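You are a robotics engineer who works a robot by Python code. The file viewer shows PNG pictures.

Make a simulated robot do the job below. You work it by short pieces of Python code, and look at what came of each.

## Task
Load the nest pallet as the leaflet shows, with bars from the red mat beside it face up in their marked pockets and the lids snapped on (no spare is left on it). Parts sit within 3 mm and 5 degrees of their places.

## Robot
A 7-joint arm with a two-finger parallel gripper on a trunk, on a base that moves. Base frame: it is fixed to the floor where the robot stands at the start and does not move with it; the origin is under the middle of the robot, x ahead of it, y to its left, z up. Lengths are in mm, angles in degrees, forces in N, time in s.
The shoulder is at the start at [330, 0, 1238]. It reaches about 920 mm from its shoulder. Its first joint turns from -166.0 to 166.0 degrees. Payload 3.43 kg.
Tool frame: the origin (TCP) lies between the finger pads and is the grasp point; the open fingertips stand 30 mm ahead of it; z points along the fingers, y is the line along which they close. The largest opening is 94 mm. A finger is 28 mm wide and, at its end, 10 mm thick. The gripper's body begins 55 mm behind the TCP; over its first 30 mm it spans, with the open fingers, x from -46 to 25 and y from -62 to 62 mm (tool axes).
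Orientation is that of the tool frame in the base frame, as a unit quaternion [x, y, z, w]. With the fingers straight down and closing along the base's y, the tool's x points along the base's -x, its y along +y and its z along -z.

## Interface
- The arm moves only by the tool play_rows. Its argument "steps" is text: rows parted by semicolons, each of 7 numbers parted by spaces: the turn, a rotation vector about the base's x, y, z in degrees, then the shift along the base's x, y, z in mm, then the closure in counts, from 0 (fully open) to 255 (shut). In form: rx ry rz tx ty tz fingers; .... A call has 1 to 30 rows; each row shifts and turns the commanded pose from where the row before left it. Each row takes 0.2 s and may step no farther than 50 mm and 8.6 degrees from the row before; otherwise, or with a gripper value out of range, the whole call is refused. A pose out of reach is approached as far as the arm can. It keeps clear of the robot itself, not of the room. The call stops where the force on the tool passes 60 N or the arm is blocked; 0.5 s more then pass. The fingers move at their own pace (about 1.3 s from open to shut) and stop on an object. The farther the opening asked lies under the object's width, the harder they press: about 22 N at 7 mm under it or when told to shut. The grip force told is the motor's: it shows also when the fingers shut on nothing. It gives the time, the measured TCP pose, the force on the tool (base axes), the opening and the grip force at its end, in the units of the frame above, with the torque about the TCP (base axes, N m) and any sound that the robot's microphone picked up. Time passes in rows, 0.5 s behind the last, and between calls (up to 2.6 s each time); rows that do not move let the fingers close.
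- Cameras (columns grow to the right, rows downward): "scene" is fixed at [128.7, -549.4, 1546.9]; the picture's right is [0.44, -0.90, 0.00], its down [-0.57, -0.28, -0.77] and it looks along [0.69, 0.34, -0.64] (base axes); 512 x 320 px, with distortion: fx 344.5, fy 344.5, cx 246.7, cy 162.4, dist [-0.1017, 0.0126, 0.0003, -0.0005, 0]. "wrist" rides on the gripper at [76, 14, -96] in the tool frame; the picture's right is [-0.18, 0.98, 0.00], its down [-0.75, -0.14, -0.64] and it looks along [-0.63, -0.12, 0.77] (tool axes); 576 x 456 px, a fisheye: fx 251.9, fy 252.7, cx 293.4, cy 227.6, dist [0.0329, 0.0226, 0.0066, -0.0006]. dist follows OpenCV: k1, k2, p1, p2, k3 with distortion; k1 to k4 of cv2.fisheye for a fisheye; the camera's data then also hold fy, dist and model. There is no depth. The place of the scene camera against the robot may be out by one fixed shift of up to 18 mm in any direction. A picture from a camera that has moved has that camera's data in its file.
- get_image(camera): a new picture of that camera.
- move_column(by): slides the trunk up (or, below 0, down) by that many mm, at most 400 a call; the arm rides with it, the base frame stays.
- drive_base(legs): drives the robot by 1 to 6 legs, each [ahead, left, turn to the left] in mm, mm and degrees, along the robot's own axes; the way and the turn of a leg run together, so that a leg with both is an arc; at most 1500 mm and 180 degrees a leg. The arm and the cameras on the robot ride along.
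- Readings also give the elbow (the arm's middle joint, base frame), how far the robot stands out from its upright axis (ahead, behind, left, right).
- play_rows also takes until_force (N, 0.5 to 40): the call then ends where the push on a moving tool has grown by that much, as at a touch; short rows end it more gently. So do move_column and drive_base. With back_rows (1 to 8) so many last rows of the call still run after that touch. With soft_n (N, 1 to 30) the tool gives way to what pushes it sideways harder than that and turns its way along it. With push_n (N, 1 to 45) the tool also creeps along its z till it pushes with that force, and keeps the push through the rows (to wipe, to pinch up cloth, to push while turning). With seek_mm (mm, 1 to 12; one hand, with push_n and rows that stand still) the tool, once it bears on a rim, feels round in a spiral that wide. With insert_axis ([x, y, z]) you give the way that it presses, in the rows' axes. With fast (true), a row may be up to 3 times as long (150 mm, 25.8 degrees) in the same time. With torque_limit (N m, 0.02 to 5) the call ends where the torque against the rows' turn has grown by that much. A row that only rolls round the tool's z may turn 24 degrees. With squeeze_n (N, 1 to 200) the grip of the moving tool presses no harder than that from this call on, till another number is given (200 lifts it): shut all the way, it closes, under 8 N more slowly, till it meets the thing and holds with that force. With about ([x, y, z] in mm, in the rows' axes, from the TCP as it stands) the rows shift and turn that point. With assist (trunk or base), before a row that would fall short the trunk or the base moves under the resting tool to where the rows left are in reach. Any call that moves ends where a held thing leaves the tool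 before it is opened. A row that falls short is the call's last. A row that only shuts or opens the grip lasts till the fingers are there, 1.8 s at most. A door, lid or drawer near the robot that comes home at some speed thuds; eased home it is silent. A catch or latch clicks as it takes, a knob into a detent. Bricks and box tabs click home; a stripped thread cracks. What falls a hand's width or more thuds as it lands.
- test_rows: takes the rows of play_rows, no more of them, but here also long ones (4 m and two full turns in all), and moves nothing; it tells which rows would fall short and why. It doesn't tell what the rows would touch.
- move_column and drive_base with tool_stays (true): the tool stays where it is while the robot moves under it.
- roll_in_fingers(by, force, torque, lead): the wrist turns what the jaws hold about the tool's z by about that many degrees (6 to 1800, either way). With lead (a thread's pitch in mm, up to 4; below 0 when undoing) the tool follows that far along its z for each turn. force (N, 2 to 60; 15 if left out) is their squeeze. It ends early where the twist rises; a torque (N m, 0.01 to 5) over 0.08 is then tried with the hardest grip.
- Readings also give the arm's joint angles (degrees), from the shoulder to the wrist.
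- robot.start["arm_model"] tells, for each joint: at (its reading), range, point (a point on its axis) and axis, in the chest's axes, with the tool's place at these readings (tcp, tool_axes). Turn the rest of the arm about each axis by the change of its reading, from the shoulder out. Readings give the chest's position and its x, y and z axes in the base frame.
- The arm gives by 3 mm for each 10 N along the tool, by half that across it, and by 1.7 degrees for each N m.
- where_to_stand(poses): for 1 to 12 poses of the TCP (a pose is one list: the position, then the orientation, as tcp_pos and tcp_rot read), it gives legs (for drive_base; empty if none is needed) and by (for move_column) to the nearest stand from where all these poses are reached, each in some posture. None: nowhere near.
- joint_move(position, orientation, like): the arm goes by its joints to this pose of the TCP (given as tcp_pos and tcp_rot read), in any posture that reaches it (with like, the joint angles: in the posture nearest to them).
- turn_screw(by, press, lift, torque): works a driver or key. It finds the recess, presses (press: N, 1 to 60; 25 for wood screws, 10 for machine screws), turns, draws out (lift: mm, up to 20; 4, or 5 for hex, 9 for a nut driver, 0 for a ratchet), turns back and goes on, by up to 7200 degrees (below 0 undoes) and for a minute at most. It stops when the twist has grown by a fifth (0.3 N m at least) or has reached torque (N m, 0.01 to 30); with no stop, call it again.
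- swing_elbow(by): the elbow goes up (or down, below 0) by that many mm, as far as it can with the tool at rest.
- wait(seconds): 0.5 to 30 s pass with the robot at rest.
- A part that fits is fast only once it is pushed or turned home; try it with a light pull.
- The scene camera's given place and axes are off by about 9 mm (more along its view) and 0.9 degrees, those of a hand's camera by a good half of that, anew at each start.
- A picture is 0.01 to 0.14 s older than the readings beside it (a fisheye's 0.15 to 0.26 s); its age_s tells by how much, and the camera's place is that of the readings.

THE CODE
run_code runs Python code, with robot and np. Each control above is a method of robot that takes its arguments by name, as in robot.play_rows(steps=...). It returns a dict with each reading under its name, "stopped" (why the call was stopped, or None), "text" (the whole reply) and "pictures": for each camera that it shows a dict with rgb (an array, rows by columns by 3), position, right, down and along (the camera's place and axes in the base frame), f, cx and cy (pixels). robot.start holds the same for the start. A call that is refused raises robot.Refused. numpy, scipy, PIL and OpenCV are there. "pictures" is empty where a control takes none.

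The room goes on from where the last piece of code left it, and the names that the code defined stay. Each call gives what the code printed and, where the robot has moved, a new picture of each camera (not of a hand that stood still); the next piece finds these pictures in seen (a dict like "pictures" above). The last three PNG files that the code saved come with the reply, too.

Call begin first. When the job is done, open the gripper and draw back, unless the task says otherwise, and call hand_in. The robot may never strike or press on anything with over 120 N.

Request:
begin()

```text
The code runs in /workdir/runs/start0.
time_s: 0.0
tcp_pos: [608.8, 244.6, 1144.3]
tcp_rot: [-0.001, 1.0, -0.001, 0.0]
wrist_force: [0.0, 0.1, -1.0]
wrist_torque: [-0.02, 0.0, 0.0]
gripper_width: 93.8
grasp_force: 0.0
joint angles: [-96.8, 90.3, 71.5, 114.8, -98.2, -106.6, -19.2]
elbow: [318.4, 373.1, 1252.9]
trunk travel left (down, up): [-433.0, 177.0]
robot x, y, heading: [0.2, 2.5, -0.1]
stands out: [677.0, 450.0, 438.0, 290.0]
chest position: [331.5, -0.1, 1237.6]
chest axes: [[1.0, 0.0, -0.0001], [0.0, 1.0, -0.0001], [0.0001, 0.0001, 1.0]]
at 0 s; pictures: scene, wrist
```

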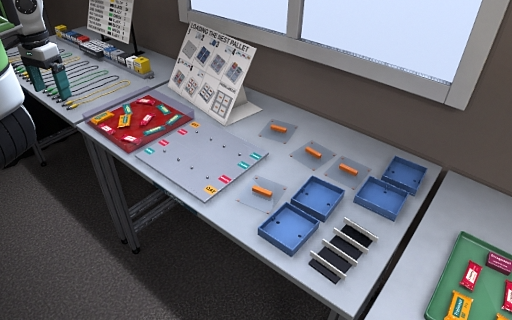

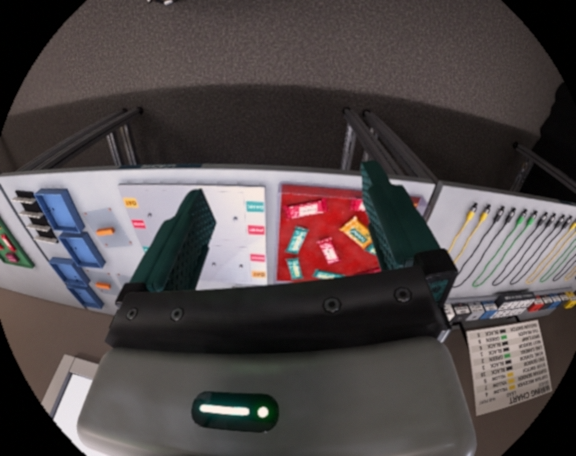

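```python
from PIL import Image
import cv2
print(robot.start.keys())
for k,v in robot.start['pictures'].items():
    print(k,{a:(b if a!='rgb' else b.shape) for a,b in v.items()})
print(robot.start['arm_model'])
print(robot.start['text'])
def save(img,name,scale=2,crop=None):
    a=img
    if crop: a=a[crop[1]:crop[3],crop[0]:crop[2]]
    a=cv2.resize(a,None,fx=scale,fy=scale,interpolation=cv2.INTER_CUBIC)
    Image.fromarray(a).save(name)
save(robot.start['pictures']['scene']['rgb'],'s0.png',3)
save(robot.start['pictures']['scene']['rgb'],'s1.png',8,(160,15,270,130))
save(robot.start['pictures']['wrist']['rgb'],'w0.png',2.5)
```

```text
dict_keys(['stopped', 'text', 'time_s', 'tcp_pos', 'tcp_rot', 'wrist_force', 'wrist_torque', 'gripper_width', 'grasp_force', 'joint angles', 'elbow', 'trunk travel left (down, up)', 'robot x, y, heading', 'stands out', 'chest position', 'chest axes', 'pictures', 'arm_model'])
scene {'position': array([ 128.7, -549.4, 1546.9]), 'right': array([ 0.4351, -0.9004,  0.    ]), 'down': array([-0.5738, -0.2772, -0.7706]), 'along': array([ 0.6939,  0.3353, -0.6373]), 'f': 344.5, 'cx': 246.7, 'cy': 162.4, 'fy': 344.5, 'dist': array([-0.1017,  0.0126,  0.0003, -0.0005,  0.    ]), 'model': 'radial', 'age_s': 0.021, 'rgb': (320, 512, 3)}
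wrist {'position': array([ 531.9,  257. , 1242.9]), 'right': array([ 0.1838,  0.983 , -0.0015]), 'down': array([ 0.7548, -0.1402,  0.6409]), 'along': array([ 0.6297, -0.1189, -0.7677]), 'f': 251.9, 'cx': 293.4, 'cy': 227.6, 'fy': 252.7, 'dist': array([ 0.0329,  0.0226,  0.0066, -0.0006]), 'model': 'fisheye', 'age_s': 0.211, 'rgb': (456, 576, 3)}
{'at': [-96.84, 90.28, 71.53, 114.82, -98.24, -106.6, -19.24], 'range': [[-164.0, 164.0], [-66.0, 124.0], [-147.0, 147.0], [2.0, 147.0], [-164.0, 164.0], [-115.0, 115.0], [-172.0, 172.0]], 'point': [[-0.2, -0.2, 100.3], [-0.2, -0.2, 0.3], [-13.4, 110.3, 0.8], [-9.0, 372.4, 14.0], [97.1, 374.7, 49.2], [278.2, 243.0, 113.1], [278.2, 243.0, 43.1]], 'axis': [[0.0001, 0.0001, -1.0], [0.9929, 0.119, 0.0001], [-0.119, 0.9929, 0.0049], [0.3142, 0.0424, -0.9484], [0.9048, -0.3158, 0.2857], [-0.3294, -0.9442, -0.0002], [0.0001, 0.0002, -1.0]], 'slides': [False, False, False, False, False, False, False], 'tcp': [278.2, 243.1, -91.9], 'tool_axes': [[-1.0, 0.0, -0.0001], [0.0, 1.0, 0.0002], [0.0001, 0.0002, -1.0]]}
time_s: 0.0
tcp_pos: [608.8, 244.6, 1144.3]
tcp_rot: [-0.001, 1.0, -0.001, 0.0]
wrist_force: [0.0, 0.1, -1.0]
wrist_torque: [-0.02, 0.0, 0.0]
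gripper_width: 93.8
grasp_force: 0.0
joint angles: [-96.8, 90.3, 71.5, 114.8, -98.2, -106.6, -19.2]
elbow: [318.4, 373.1, 1252.9]
trunk travel left (down, up): [-433.0, 177.0]
robot x, y, heading: [0.2, 2.5, -0.1]
stands out: [677.0, 450.0, 438.0, 290.0]
chest position: [331.5, -0.1, 1237.6]
chest axes: [[1.0, 0.0, -0.0001], [0.0, 1.0, -0.0001], [0.0001, 0.0001, 1.0]]
at 0 s; pictures: s0.png, s1.png, w0.png
```

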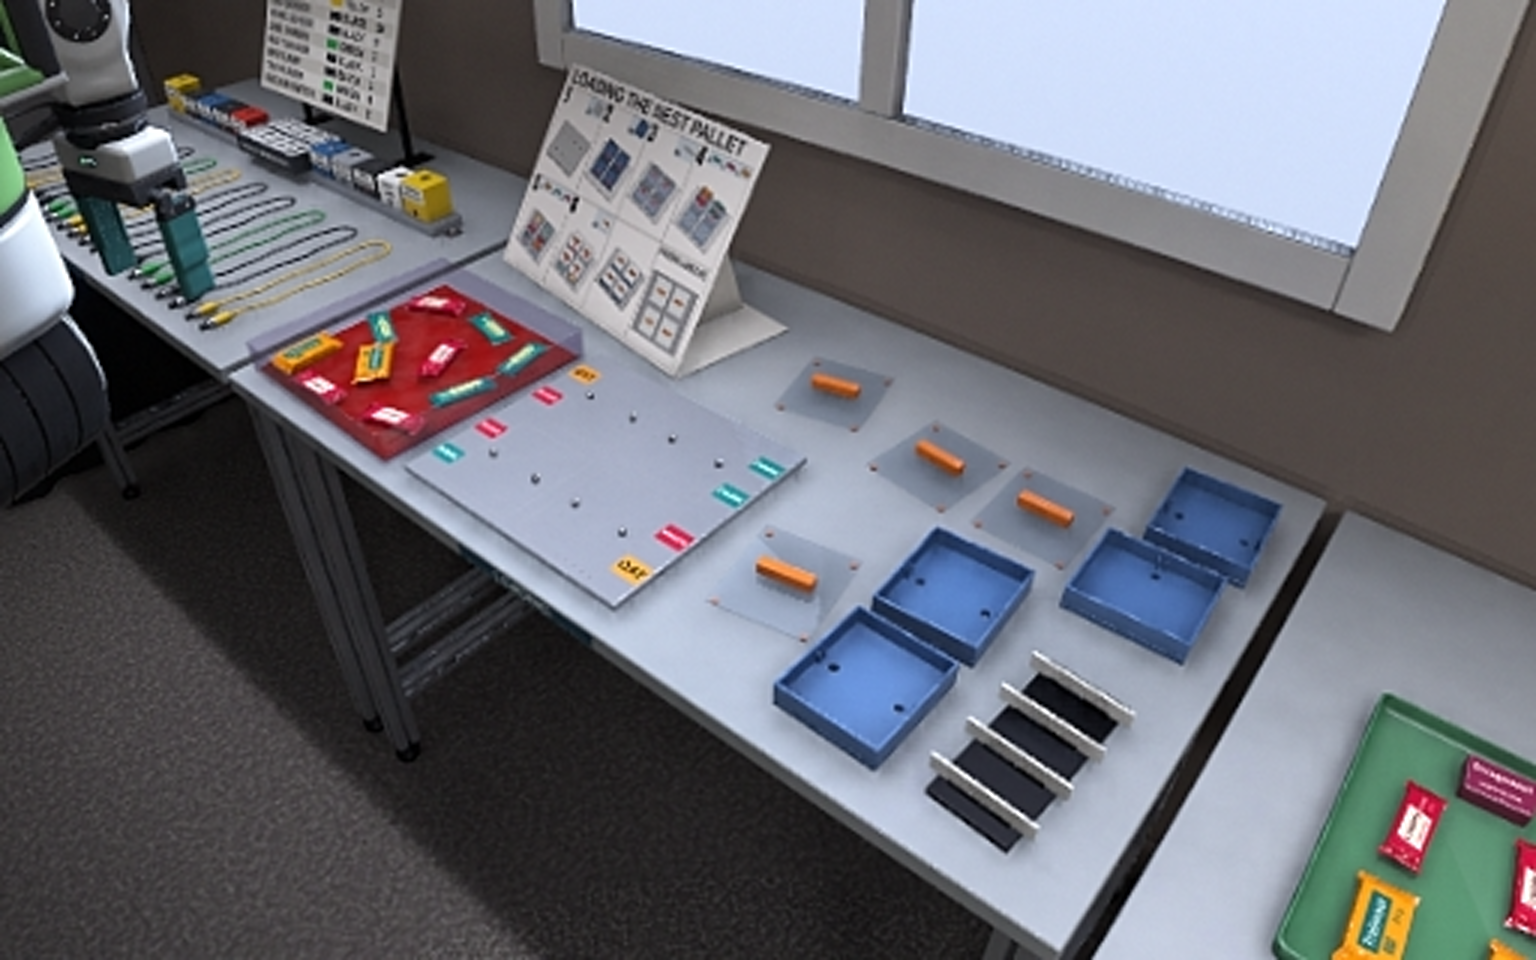

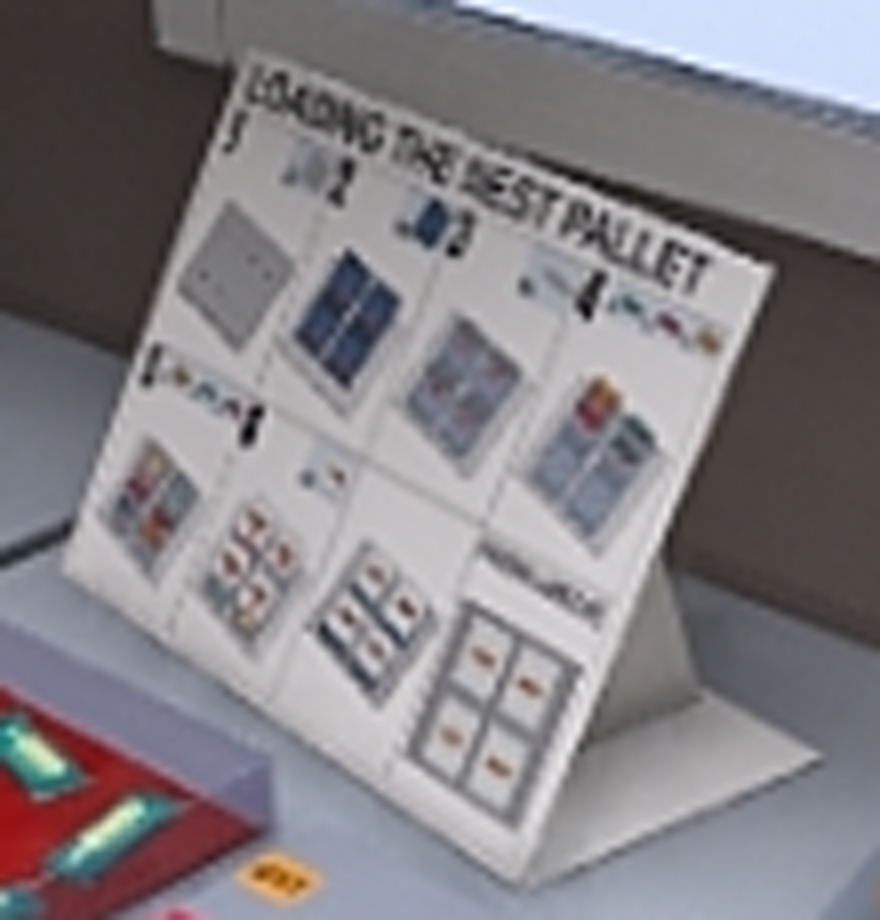

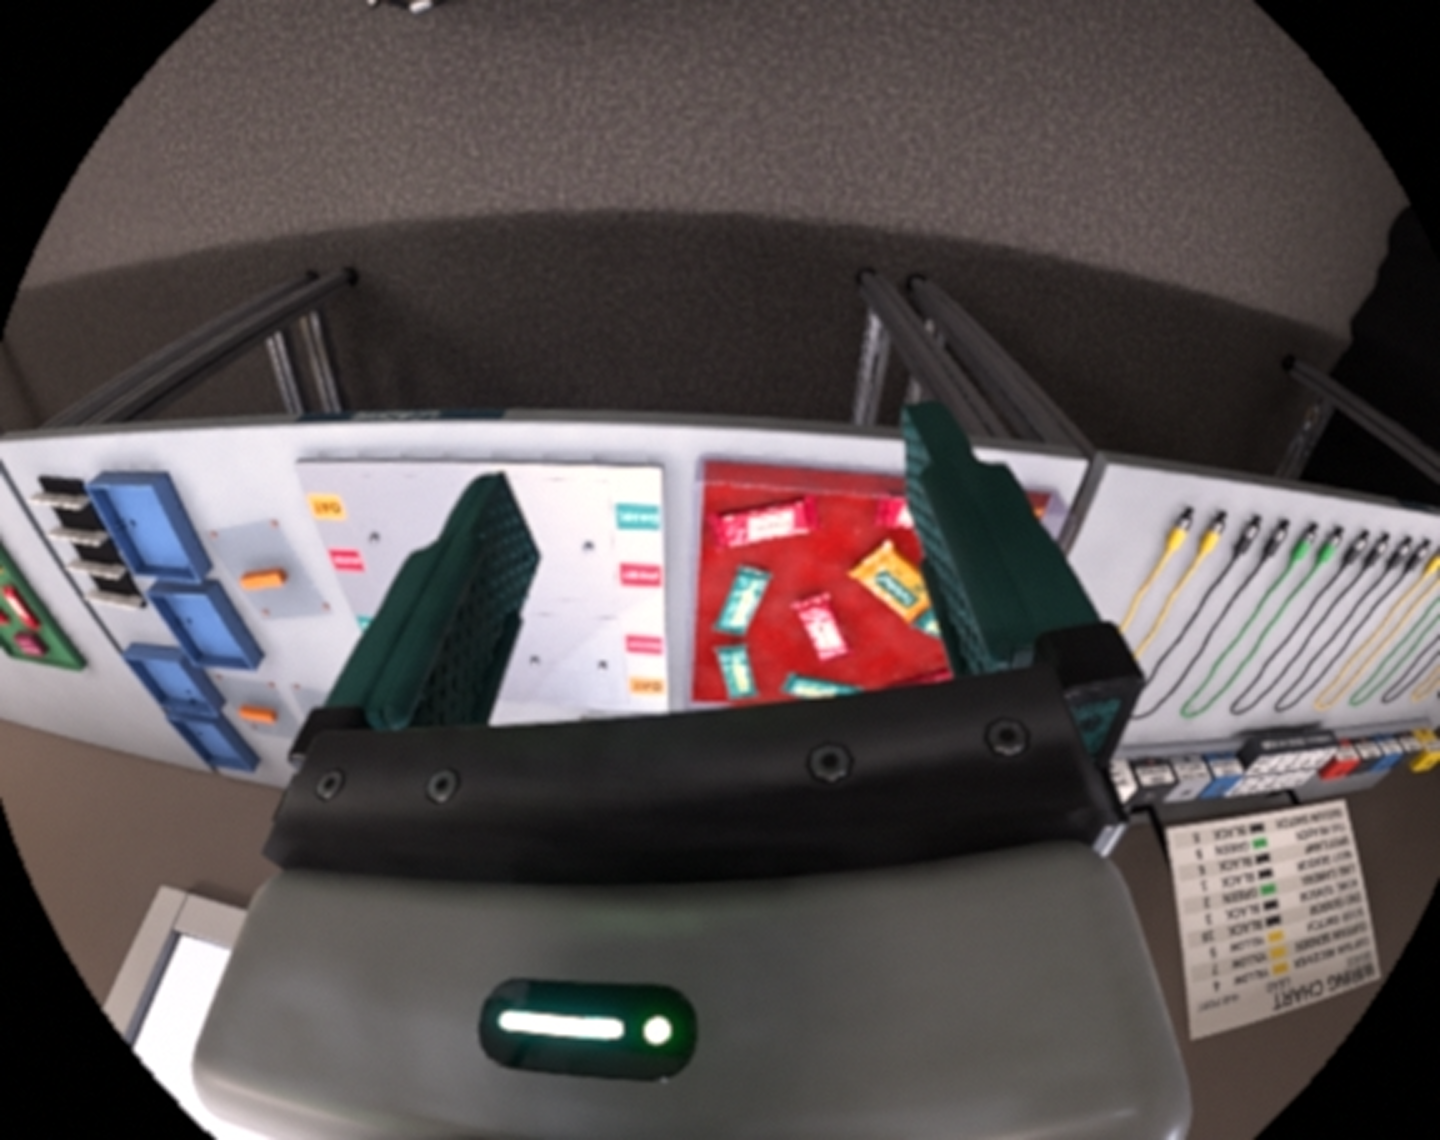

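```python
from scipy.spatial.transform import Rotation as Rot
np.set_printoptions(precision=2,suppress=True,linewidth=160)
def K_(c): return np.array([[c['f'],0,c['cx']],[0,c.get('fy',c['f']),c['cy']],[0,0,1.]])
def Rc(c): return np.array([c['right'],c['down'],c['along']]).T
def rays(c,px):
    px=np.asarray(px,float).reshape(-1,1,2)
    if c['model']=='fisheye':
        x=(px[:,0,0]-c['cx'])/c['f']; y=(px[:,0,1]-c['cy'])/c['fy']
        td=np.hypot(x,y); t=td.copy(); k=c['dist']
        for i in range(20):
            f=t*(1+k[0]*t**2+k[1]*t**4+k[2]*t**6+k[3]*t**8)-td
            df=1+3*k[0]*t**2+5*k[1]*t**4+7*k[2]*t**6+9*k[3]*t**8
            t-=f/df
        s=np.sin(t)/np.maximum(td,1e-9)
        d=np.stack([x*s,y*s,np.cos(t)],1)
    else:
        u=cv2.undistortPoints(px,K_(c),np.array(c['dist'],float)).reshape(-1,2)
        d=np.c_[u,np.ones(len(u))]; d/=np.linalg.norm(d,axis=1)[:,None]
    return d@Rc(c).T
def proj(c,P):
    P=np.asarray(P,float).reshape(-1,3)
    q=(P-c['position'])@Rc(c); k=c['dist']
    if c['model']=='fisheye':
        r=np.hypot(q[:,0],q[:,1]); t=np.arctan2(r,q[:,2])
        td=t*(1+k[0]*t**2+k[1]*t**4+k[2]*t**6+k[3]*t**8)
        s=td/np.maximum(r,1e-9)
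        return np.stack([c['cx']+c['f']*q[:,0]*s,c['cy']+c['fy']*q[:,1]*s],1)
    x=q[:,0]/q[:,2]; y=q[:,1]/q[:,2]; r2=x*x+y*y
    g=1+k[0]*r2+k[1]*r2**2+k[4]*r2**3
    xd=x*g+2*k[2]*x*y+k[3]*(r2+2*x*x); yd=y*g+k[2]*(r2+2*y*y)+2*k[3]*x*y
    return np.stack([c['cx']+c['f']*xd,c['cy']+c['fy']*yd],1)
def onz(c,px,z):
    d=rays(c,px); t=(z-c['position'][2])/d[:,2]
    return c['position']+d*t[:,None]
def tri(obs):
    A=np.zeros((3,3)); b=np.zeros(3); L=[]
    for c,px in obs:
        d=rays(c,px)[0]; M=np.eye(3)-np.outer(d,d); A+=M; b+=M@c['position']; L.append((M,c['position']))
    P=np.linalg.solve(A,b)
    return P,[round(float(np.linalg.norm(M@(P-p))),1) for M,p in L]
S0=robot.start['pictures']['scene']; W0=robot.start['pictures']['wrist']
print(tri([(S0,(615/3,603/3)),(W0,(298/2.5,462/2.5))]))
print(tri([(S0,(406/3,467/3)),(W0,(662/2.5,466/2.5))]))
print(tri([(S0,(629/3,569/3)),(W0,(327/2.5,506/2.5))]))
print(tri([(S0,(585/3,373/3)),(W0,(647/2.5,686/2.5))]))
print(tri([(S0,(786/3,572/3)),(W0,(263/2.5,580/2.5))]))
```

```text
(array([ 685.23, -146.58,  840.86]), [4.8, 4.8])
(array([754.95, 161.48, 849.04]), [4.2, 4.2])
(array([ 728.64, -137.83,  845.35]), [3.4, 3.4])
(array([996.38,  82.38, 847.71]), [5.7, 5.7])
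(array([ 791.49, -276.55,  844.03]), [4.0, 4.0])
at 0 s; pictures: none, as the robot has not moved
```

```python
pts={'leafL':(503,262),'leafR':(676,375),'leafback':(786,328),'plNR':(615,603),'plNL':(406,467),'plFR':(805,460),'plFL':(590,358),
'matNR':(386,460),'matNL':(262,366),'matFL':(446,283),'matFR':(580,354),
'lid1':(786,585),'lid2':(836,395),'lid3':(939,467),'lid4':(1044,518),'tray1':(866,695),'tray2':(953,605),'tray3':(1143,600),'tray4':(1213,535),
'div1':(985,805),'div4':(1082,700),'tabNR':(1060,950),'tabFR':(1328,500),'tabNL':(231,378)}
for k,p in pts.items(): print(k,onz(S0,np.array(p)/3,840)[0])
for p in [(572,64),(770,146)]:
    d=rays(S0,np.array(p)/3)[0]
    for z in (1000,1030,1060): print(onz(S0,np.array(p)/3,z))
```

```text
leafL [1216.19  365.09  840.  ]
leafR [1060.08  -11.25  840.  ]
leafback [1222.5   -88.36  840.  ]
plNR [ 691.84 -145.67  840.  ]
plNL [768.65 172.07 840.  ]
plFR [ 972.33 -221.7   840.  ]
plFL [1047.28  106.13  840.  ]
matNR [768.7  201.13 840.  ]
matNL [851.3  482.12 840.  ]
matFL [1128.57  401.74  840.  ]
matFR [1049.85  122.84  840.  ]
lid1 [ 784.44 -281.68  840.  ]
lid2 [1105.73 -205.71  840.  ]
lid3 [1025.44 -359.95  840.  ]
lid4 [ 991.17 -485.5   840.  ]
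tray1 [ 691.29 -398.84  840.  ]
tray2 [ 828.45 -435.48  840.  ]
tray3 [ 913.83 -600.95  840.  ]
tray4 [1042.08 -653.6   840.  ]
div1 [ 627.46 -523.7   840.  ]
div4 [ 766.27 -571.9   840.  ]
tabNR [ 532.83 -606.68  840.  ]
tabFR [1158.84 -766.59  840.  ]
tabNL [813.35 498.29 840.  ]
[[1623.46  492.49 1000.  ]]
[[1541.46  435.34 1030.  ]]
[[1459.47  378.19 1060.  ]]
[[1421.89   28.56 1000.  ]]
[[1350.95   -3.14 1030.  ]]
[[1280.01  -34.84 1060.  ]]
at 0 s; pictures: none, as the robot has not moved
```

```python
R0=np.diag([-1.,1,-1])
def Rz(a): return Rot.from_euler('z',a,degrees=True).as_matrix()
def Ry(a): return Rot.from_euler('y',a,degrees=True).as_matrix()
def Rx(a): return Rot.from_euler('x',a,degrees=True).as_matrix()
def ori(yaw,tilt=0,roll=0): return Rz(yaw)@Ry(-tilt)@Rx(roll)@R0
class St: pass
st=St(); st.r=robot.start; st.grip=0; st.log=[]
def cur():
    return np.array(st.r['tcp_pos'],float),Rot.from_quat(st.r['tcp_rot']).as_matrix()
def brief(r=None):
    r=r or st.r
    R=Rot.from_quat(r['tcp_rot']).as_matrix()@R0
    e=Rot.from_matrix(R).as_euler('ZYX',degrees=True)
    s=''
    for l in r['text'].split('\n'):
        if not any(l.startswith(k) for k in ('time_s','tcp_','wrist_','gripper_w','grasp_f','joint a','elbow','trunk t','robot x','stands','chest')): s+=' | '+l
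    print('p',r['tcp_pos'],'ypr',e,'F',r['wrist_force'],'T',r['wrist_torque'],'w',r['gripper_width'],'g',r['grasp_force'],'stop',r['stopped'],s)
def play(rows,**kw):
    txt='; '.join(' '.join('%.3f'%v for v in r[:6])+' %d'%r[6] for r in rows)
    r=robot.play_rows(steps=txt,**kw); st.r=r; st.grip=int(rows[-1][6]); return r
def mkrows(p,R,step=40,rstep=7,grip=None,p0=None,Rr=None):
    pc,Rcur=cur()
    if p0 is not None: pc=p0
    if Rr is not None: Rcur=Rr
    g=st.grip if grip is None else grip
    d=np.array(p,float)-pc; rv=Rot.from_matrix(R@Rcur.T).as_rotvec(degrees=True)
    n=int(max(1,np.ceil(np.linalg.norm(d)/step),np.ceil(np.linalg.norm(rv)/rstep)))
    return [list(rv/n)+list(d/n)+[g] for i in range(n)]
def test(p,R):
    rows=mkrows(p,R,step=100,rstep=20)
    txt='; '.join(' '.join('%.3f'%v for v in r[:6])+' %d'%r[6] for r in rows)
    return robot.test_rows(steps=txt)['text']
print(test([900,230,1100],ori(-22,45)))
r=play(mkrows([900,230,1100],ori(-22,45))); brief(); print(r['text']); print(r['pictures'].keys())
```

```text
every row is in reach
p [609.1, 242.9, 1145.3] ypr [ 0.11  0.11 -0.11] F [-0.2, 0.1, -0.2] T [0.0, 0.01, 0.0] w 93.8 g 0.0 stop stopped in row 2: the arm was blocked (arm near the robot's body); the commanded pose is now the measured one  | joints allow a turn about the tool's z of: [190.0, -160.0] | stops so far: 1 | stopped in row 2: the arm was blocked (arm near the robot's body); the commanded pose is now the measured one
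time_s: 0.7
tcp_pos: [609.1, 242.9, 1145.3]
tcp_rot: [-0.001, 1.0, -0.001, -0.001]
wrist_force: [-0.2, 0.1, -0.2]
wrist_torque: [0.0, 0.01, 0.0]
gripper_width: 93.8
grasp_force: 0.0
joint angles: [-96.8, 90.3, 71.6, 114.8, -98.2, -106.5, -19.2]
elbow: [319.9, 374.6, 1252.1]
joints allow a turn about the tool's z of: [190.0, -160.0]
trunk travel left (down, up): [-433.0, 177.0]
robot x, y, heading: [0.3, 2.5, -0.1]
stands out: [678.0, 450.0, 438.0, 290.0]
chest position: [329.6, -0.9, 1235.9]
chest axes: [[1.0, 0.0, -0.0004], [0.0, 1.0, -0.0002], [0.0004, 0.0002, 1.0]]
stops so far: 1
stopped in row 2: the arm was blocked (arm near the robot's body); the commanded pose is now the measured one
dict_keys([])
at 1 s; pictures: scene, wrist
```

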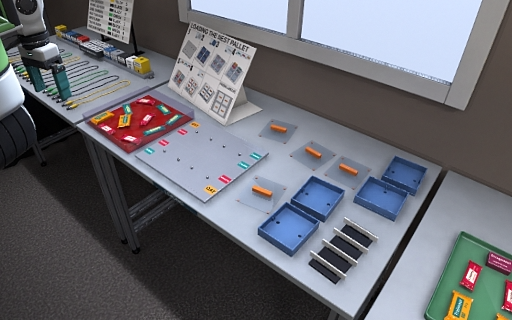

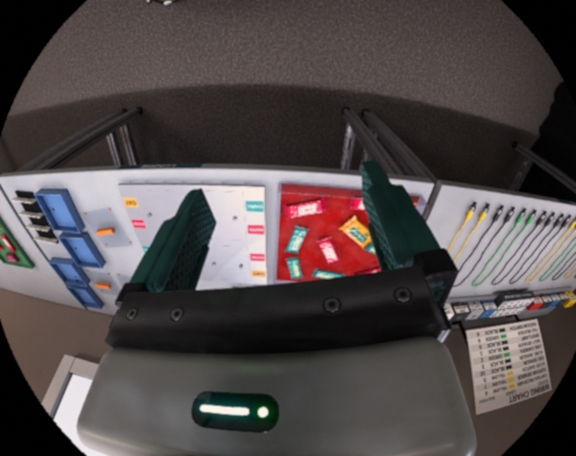

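```python
r=play(mkrows([730,245,1145],ori(0,0),step=25)); brief(); print(r['joint angles'],r['elbow'])
```

```text
p [610.0, 243.0, 1145.6] ypr [ 0.11  0.11 -0.11] F [0.9, -0.2, -0.4] T [-0.01, -0.01, -0.02] w 93.8 g 0.1 stop None  | out of reach, approached as far as the arm can: row 1 (row 1: the arm would meet the robot's body; short by 23.0 mm and 0.0 degrees) | joints allow a turn about the tool's z of: [190.0, -160.0] | stops so far: 1
[-96.6, 90.4, 71.6, 114.6, -98.3, -106.6, -19.3] [322.6, 371.8, 1254.2]
at 1 s; pictures: scene, wrist
```

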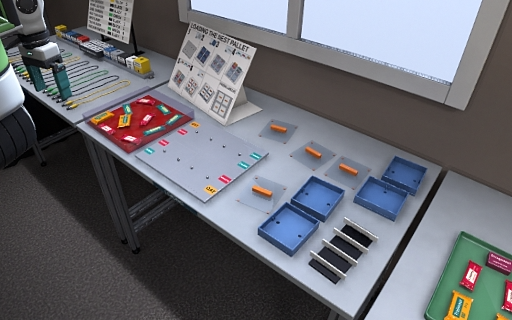

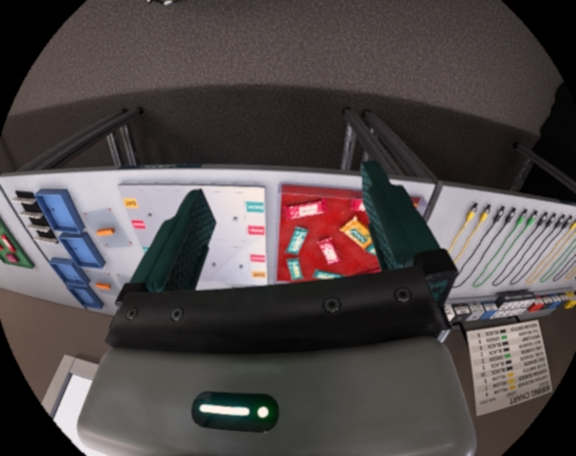

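```python
for s in ['0 0 0 25 0 0 0','0 0 0 0 25 0 0','0 0 0 0 -25 0 0','0 0 0 0 0 25 0','0 0 0 0 0 -25 0','0 0 0 -25 0 0 0','0 -5 0 0 0 0 0','0 0 0 120 0 0 0']:
    print(s,'->',robot.test_rows(steps=s)['text'])
def pose(p,R): return [float(v) for v in p]+[float(v) for v in Rot.from_matrix(R).as_quat()]
print(robot.where_to_stand(poses=[pose([900,230,1100],ori(-22,45))])['text'])
```

```text
0 0 0 25 0 0 0 -> would fall short: row 1 (row 1: the arm would meet the robot's body; short by 25.0 mm and 0.0 degrees; another posture of the arm reaches the last pose; with assist the robot looks for a place from which the rows are in reach)
0 0 0 0 25 0 0 -> every row is in reach
0 0 0 0 -25 0 0 -> every row is in reach
0 0 0 0 0 25 0 -> every row is in reach
0 0 0 0 0 -25 0 -> every row is in reach
0 0 0 -25 0 0 0 -> every row is in reach
0 -5 0 0 0 0 0 -> every row is in reach
0 0 0 120 0 0 0 -> would fall short: row 1 (row 1: the arm would meet the robot's body; short by 100.0 mm and 0.0 degrees; another posture of the arm reaches the last pose; with assist the robot looks for a place from which the rows are in reach)
legs: []
by: 0.0
at 1 s; pictures: scene, wrist
```

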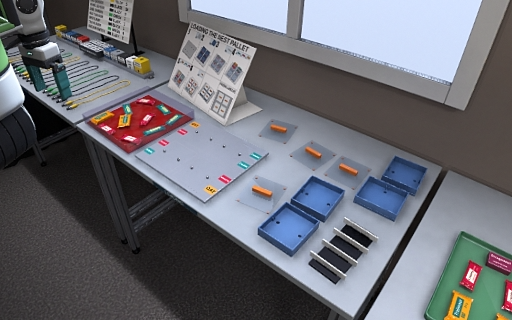

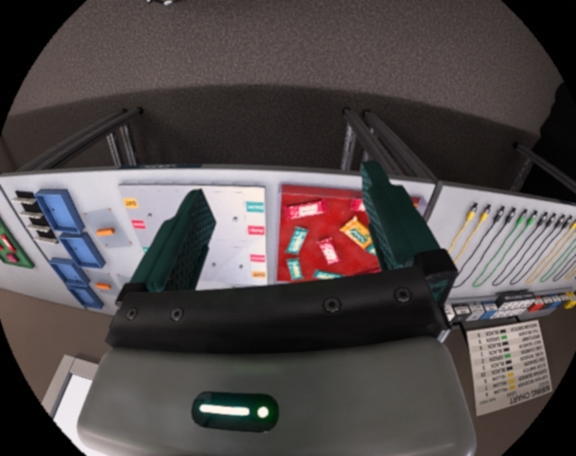

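```python
AM=robot.start['arm_model']
def fk(q,chest=np.array([330.,0,1238]),full=False):
    T=np.eye(4); pts=[]
    for i in range(7):
        a=np.array(AM['axis'][i]); a=a/np.linalg.norm(a); p=np.array(AM['point'][i])
        pts.append(T[:3,:3]@p+T[:3,3]+chest)
        Rj=Rot.from_rotvec(a*np.radians(q[i]-AM['at'][i])).as_matrix()
        Tj=np.eye(4); Tj[:3,:3]=Rj; Tj[:3,3]=p-Rj@p
        T=T@Tj
    P=T[:3,:3]@np.array(AM['tcp'])+T[:3,3]+chest
    R=T[:3,:3]@np.array(AM['tool_axes']).T
    return (P,R,np.array(pts)) if full else (P,R)
print(fk([0]*7,full=True))
print(fk(st.r['joint angles'],full=True))
for s in ['0 0 0 0 0 -60 0;0 0 0 120 0 0 0','0 0 0 0 0 -100 0;0 0 0 250 0 0 0','0 -30 0 0 0 0 0;0 0 0 250 0 0 0','0 0 0 0 -100 -50 0;0 0 0 250 0 0 0']:
    print(s,'->',robot.test_rows(steps=s)['text'])
```

```text
(array([329.79, -64.66, 333.19]), array([[-1.,  0.,  0.],
       [ 0.,  1.,  0.],
       [-0.,  0., -1.]]), array([[ 329.8 ,   -0.2 , 1338.3 ],
       [ 329.8 ,   -0.18, 1238.3 ],
       [ 329.76,   -0.21, 1127.01],
       [ 367.27,   -0.14,  867.24],
       [ 329.76,   -0.17,  761.91],
       [ 329.79,  -64.79,  538.19],
       [ 329.79,  -64.78,  468.19]]))
(array([ 609.49,  242.84, 1146.43]), array([[-1., -0., -0.],
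       [-0.,  1., -0.],
       [ 0., -0., -1.]]), array([[ 329.8 ,   -0.2 , 1338.3 ],
       [ 329.8 ,   -0.2 , 1238.3 ],
       [ 317.06,  110.35, 1239.03],
       [ 322.58,  372.41, 1252.73],
       [ 428.73,  374.62, 1287.8 ],
       [ 609.82,  242.79, 1351.43],
       [ 609.7 ,  242.77, 1281.43]]))
0 0 0 0 0 -60 0;0 0 0 120 0 0 0 -> every row is in reach
0 0 0 0 0 -100 0;0 0 0 250 0 0 0 -> every row is in reach
0 -30 0 0 0 0 0;0 0 0 250 0 0 0 -> every row is in reach
0 0 0 0 -100 -50 0;0 0 0 250 0 0 0 -> every row is in reach
at 1 s; pictures: scene, wrist
```

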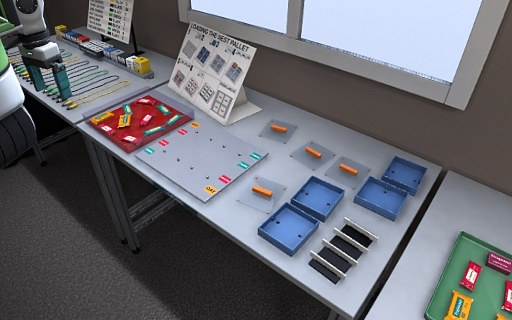

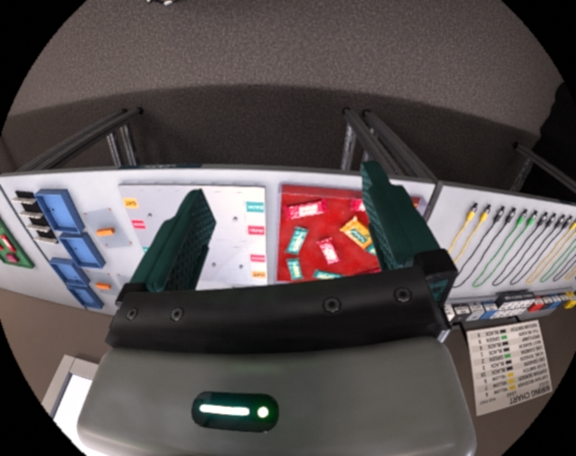

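```python
r=play(mkrows([610,243,1045],ori(0,0),step=30)); brief()
st.r=robot.move_column(by=80); brief(); print(st.r['joint angles'],st.r['elbow'])
print(test([900,230,1100],ori(-22,45)))
r=play(mkrows([900,230,1100],ori(-22,45))); brief(); print(r['joint angles'],r['elbow'],r['chest position'])
```

```text
p [608.6, 243.5, 1045.6] ypr [ 0.11  0.11 -0.11] F [0.2, 0.6, -0.1] T [0.01, -0.01, -0.02] w 93.8 g 0.2 stop None  | joints allow a turn about the tool's z of: [190.0, -150.0] | stops so far: 1
p [609.8, 242.9, 1123.4] ypr [ 0.11  0.   -0.11] F [-1.0, 0.4, 0.7] T [-0.02, -0.04, 0.01] w 93.8 g 0.1 stop None  | stops so far: 1
[-99.5, 90.3, 86.2, 117.7, -92.1, -93.3, -18.3] [303.8, 373.3, 1309.2]
every row is in reach
p [896.6, 229.2, 1102.5] ypr [-22.44 -44.96   0.56] F [-0.7, -0.2, -0.8] T [0.01, 0.05, 0.03] w 93.8 g 0.1 stop None  | joints allow a turn about the tool's z of: [150.0, -200.0] | stops so far: 1
[-77.7, 69.8, 77.4, 86.3, -83.0, -57.5, 20.7] [441.7, 334.6, 1187.1] [330.5, -1.0, 1305.1]
at 6 s; pictures: scene, wrist
```

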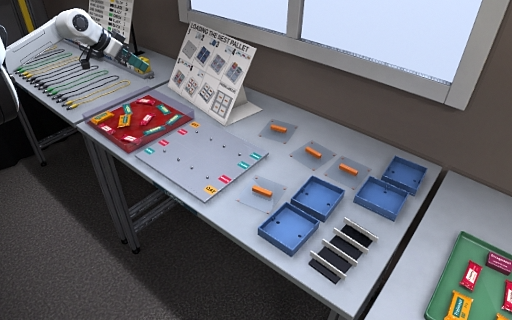

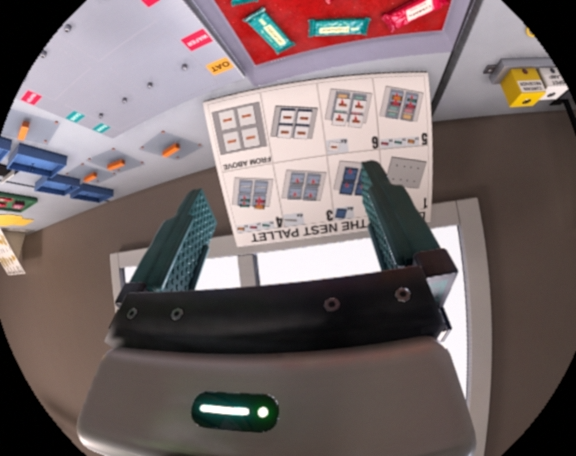

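```python
W1=seen['wrist']
cs=[((503,262),(429,72)),((676,375),(204,102)),((770,146),(237,246)),((572,64),(432,223))]
LC=[]
for a,b in cs:
    P,e=tri([(S0,np.array(a)/3),(W1,b)]); print(P,e); LC.append(P)
LC=np.array(LC)
def rectify(c,O,U,V,w,h,res=0.5):
    u,v=np.meshgrid(np.arange(0,w,res),np.arange(0,h,res))
    P=O+u.reshape(-1,1)*U+v.reshape(-1,1)*V
    px=proj(c,P).astype(np.float32).reshape(u.shape+(2,))
    return cv2.remap(c['rgb'],px[...,0],px[...,1],cv2.INTER_CUBIC)
LU=LC[1]-LC[0]+LC[2]-LC[3]; LU[2]=0; LU/=np.linalg.norm(LU)
LV=LC[0]-LC[3]+LC[1]-LC[2]; LV-=LU*(LV@LU); LV/=np.linalg.norm(LV)
LN=np.cross(LV,LU); LO=LC.mean(0); print(LU,LV,LN,LO)
Image.fromarray(rectify(W1,LO-LU*220-LV*150,LU,LV,440,300,0.3)).save('a.png')
```

```text
[1225.74  372.38  835.56] [1.5, 1.5]
[1062.11   -8.42  834.24] [3.4, 3.4]
[1193.05  -74.21 1092.37] [4.2, 4.2]
[1360.09  310.21 1098.99] [2.9, 2.9]
[-0.4  -0.92  0.  ] [-0.45  0.19 -0.87] [-0.8   0.35  0.49] [1210.25  149.99  965.29]
at 6 s; pictures: a.png
```

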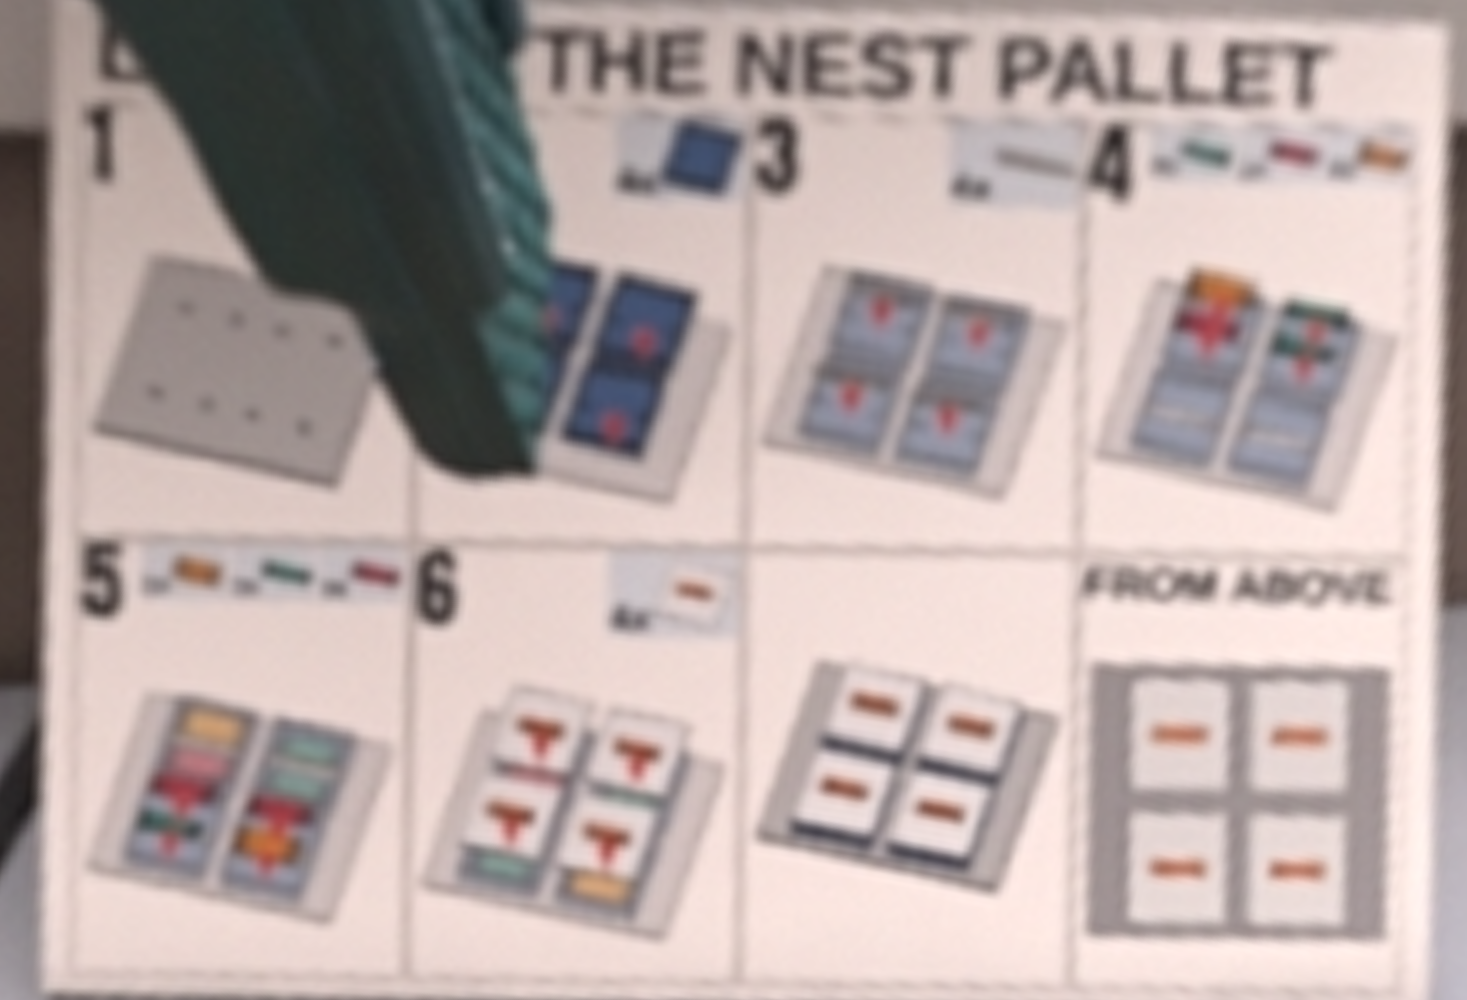

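```python
print(test([720,120,1100],ori(-14,0)))
r=play(mkrows([720,120,1100],ori(-14,0))); brief(); print(r['joint angles'],r['elbow'],r['chest position'],r['stands out'])
print(test([720,120,1100],ori(-14,-15)))
r=play(mkrows([720,120,1100],ori(-14,-15))); brief(); print(r['joint angles'],r['elbow'],r['chest position'],r['stands out'])
```

```text
every row is in reach
p [721.5, 123.1, 1099.9] ypr [-13.67  -0.33   0.15] F [0.5, 0.3, 0.5] T [0.01, 0.06, -0.01] w 93.8 g 0.0 stop None  | joints allow a turn about the tool's z of: [20.0, -150.0] | stops so far: 1
[-72.4, 81.4, 83.6, 110.3, -83.8, -98.6, -23.1] [476.0, 340.9, 1258.3] [330.6, 0.1, 1310.0] [808.0, 450.0, 416.0, 290.0]
every row is in reach
p [721.8, 119.0, 1100.0] ypr [-14.08  15.11  -0.48] F [0.8, 0.9, 0.1] T [0.03, -0.01, 0.0] w 93.8 g 0.1 stop None  | joints allow a turn about the tool's z of: [100.0, -150.0] | stops so far: 1
[-64.7, 83.2, 85.2, 100.4, -90.2, -109.8, -22.3] [519.6, 318.0, 1259.1] [329.8, 0.0, 1300.2] [856.0, 450.0, 393.0, 290.0]
at 9 s; pictures: scene, wrist
```

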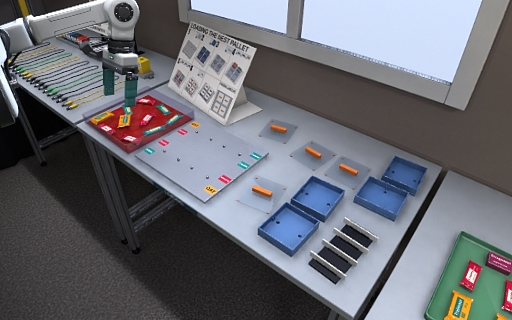

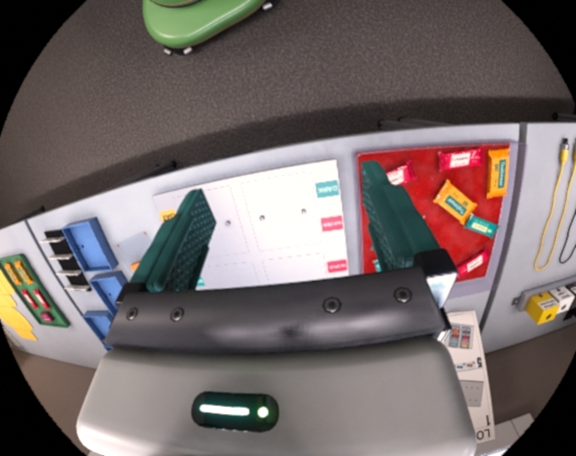

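```python
W2=seen['wrist']
for z in (0,100,200): print(z,onz(W2,[(178,50),(268,6),(145,25),(175,6)],z))
print(onz(W2,[(300,142),(100,194),(520,123)],838))
print(onz(W2,[(175,163),(380,122)],0))
save(W2['rgb'],'a.png',2.5)
```

```text
0 [[  88.74 -275.29    0.  ]
 [ 123.55  198.12    0.  ]
 [-142.15 -375.97    0.  ]
 [-127.08 -191.67    0.  ]]
100 [[ 137.36 -240.52  100.  ]
 [ 169.3   193.83  100.  ]
 [ -74.48 -332.9   100.  ]
 [ -60.66 -163.8   100.  ]]
200 [[ 185.98 -205.76  200.  ]
 [ 215.05  189.54  200.  ]
 [  -6.81 -289.82  200.  ]
 [   5.77 -135.93  200.  ]]
[[ 708.47  120.33  838.  ]
 [ 616.35 -265.21  838.  ]
 [ 801.72  489.72  838.  ]]
[[ 583.82 -572.95    0.  ]
 [ 830.41  452.43    0.  ]]
at 9 s; pictures: a.png
```

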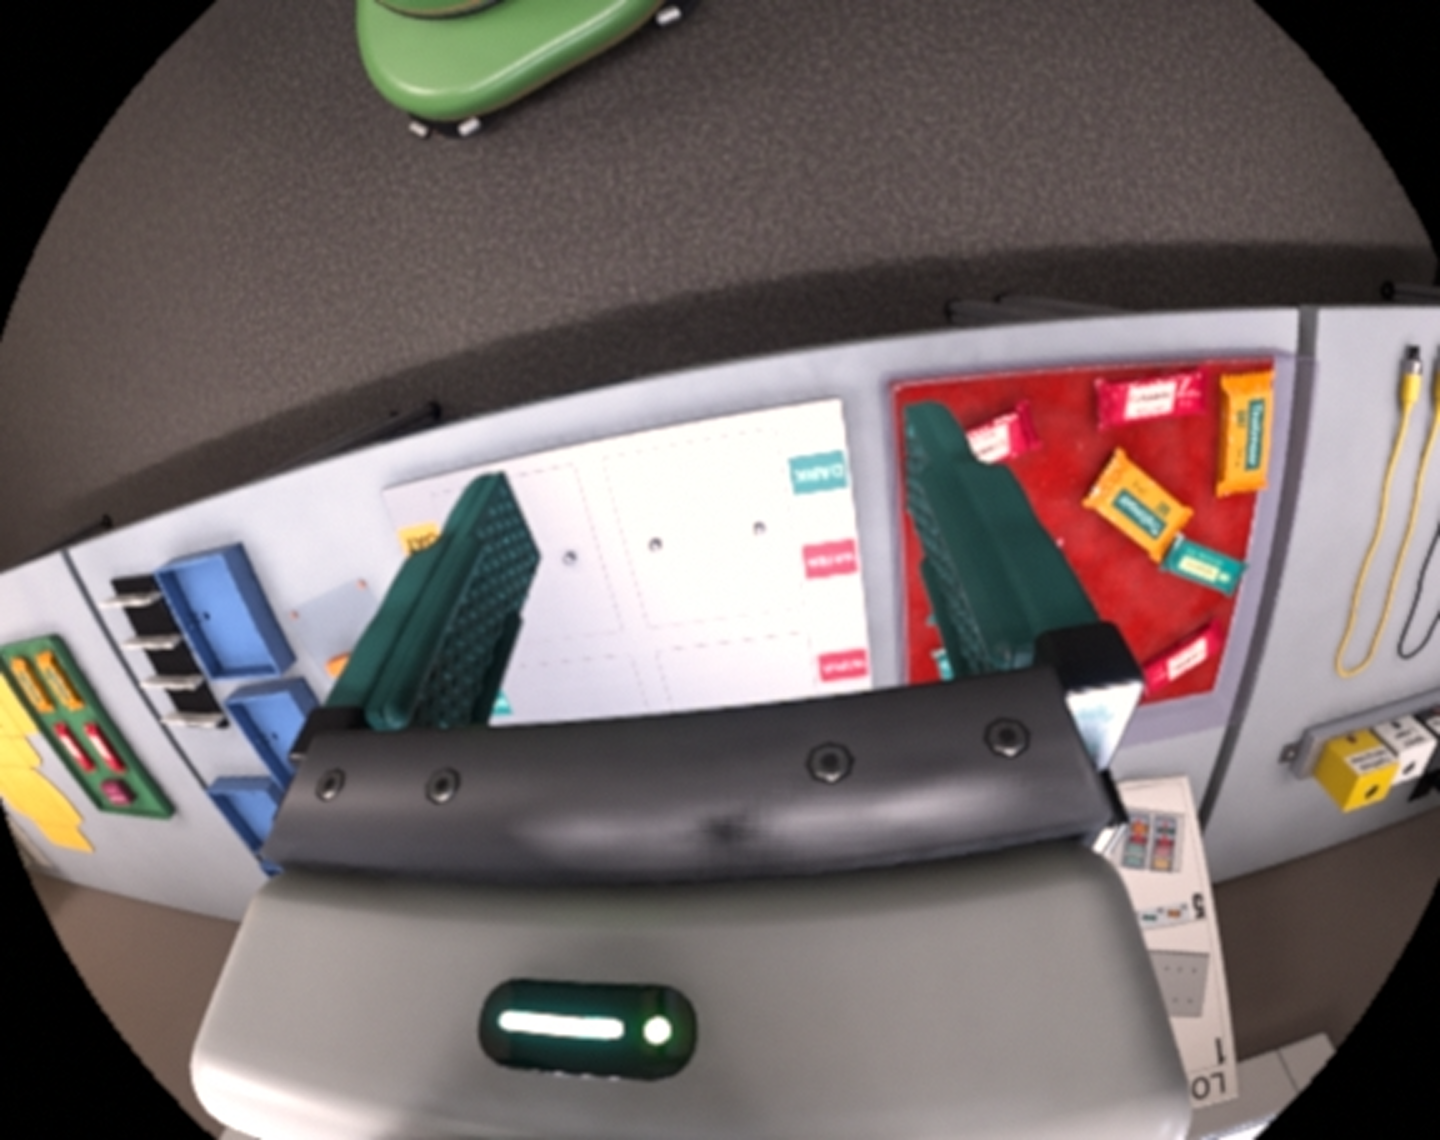

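```python
r=play(mkrows([720,120,1130],ori(-10,15))); brief()
st.r=robot.drive_base(legs=[[0,0,-14],[130,230,0]]); brief(); r=st.r; print(r['robot x, y, heading'],r['chest position'],r['stands out'])
```

```text
p [719.9, 119.0, 1130.7] ypr [-10.03 -14.94   0.62] F [0.2, 0.5, 0.7] T [-0.02, 0.01, -0.02] w 93.8 g 0.1 stop None  | joints allow a turn about the tool's z of: [40.0, -150.0] | stops so far: 1
p [905.6, 121.4, 1129.5] ypr [-24.41 -14.83   0.5 ] F [0.1, -0.5, 0.3] T [0.01, -0.02, -0.02] w 93.8 g 0.0 stop None  | stops so far: 1
[180.0, 185.3, -14.1] [499.1, 103.0, 1304.0] [762.0, 450.0, 429.0, 329.0]
at 13 s; pictures: scene, wrist
```

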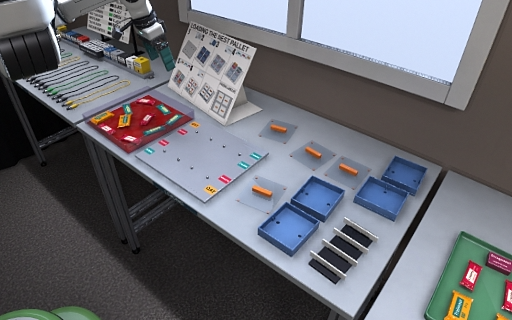

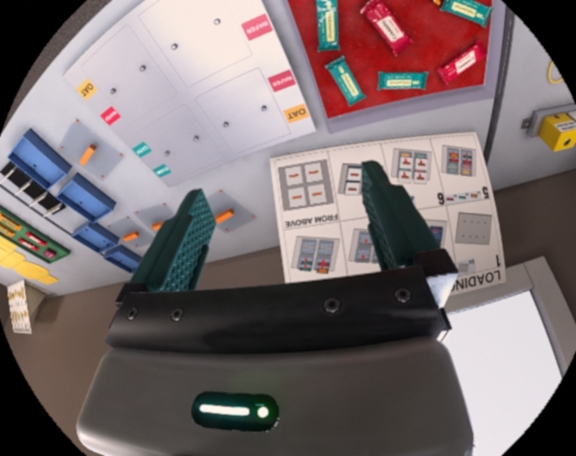

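```python
CAMT=np.array([76,14,-96.])
def move(p,R,step=40,rstep=7,grip=None,check=True,**kw):
    if check:
        t=test(p,R)
        if 'every row is in reach' not in t: raise Exception(t)
    rows=mkrows(p,R,step,rstep,grip)
    for i in range(0,len(rows),30):
        r=play(rows[i:i+30],**kw)
        if r['stopped'] or 'out of reach' in r['text']: brief(); raise Exception('stopped')
    return r
def img(cam='wrist'):
    r=robot.get_image(camera=cam)
    c=r['pictures'][cam]
    return c
def leafview(du,dv,dist=190):
    T=LO+LU*du+LV*dv
    R=ori(-23.5,45)
    cam=T+LN*dist
    return cam-R@CAMT,R
outs=[]
for du,dv in [(-90,-50),(100,-50)]:
    p,R=leafview(du,dv); print(p)
    move(p,R); brief()
    robot.wait(seconds=0.5)
    c=img(); outs.append(c)
    Image.fromarray(rectify(c,LO+LU*(du-125)+LV*(dv-90),LU,LV,250,180,0.18)).save('a%d.png'%len(outs))
print(robot.get_image(camera='wrist')['text'])
```

```text
[1222.56  227.16 1088.06]
p [1223.2, 229.2, 1090.4] ypr [-23.72 -44.96  -0.06] F [0.0, 1.0, 0.3] T [-0.01, -0.01, 0.02] w 93.8 g 0.0 stop None  | joints allow a turn about the tool's z of: [140.0, -200.0] | stops so far: 1
[1147.19   52.75 1088.06]
p [1148.8, 49.7, 1086.1] ypr [-23.06 -44.99   0.18] F [-0.2, -1.0, -0.5] T [-0.01, 0.02, -0.04] w 93.8 g 0.0 stop None  | joints allow a turn about the tool's z of: [90.0, -300.0] | stops so far: 1
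taken
at 18 s; pictures: scene, wrist, a1.png, a2.png
```

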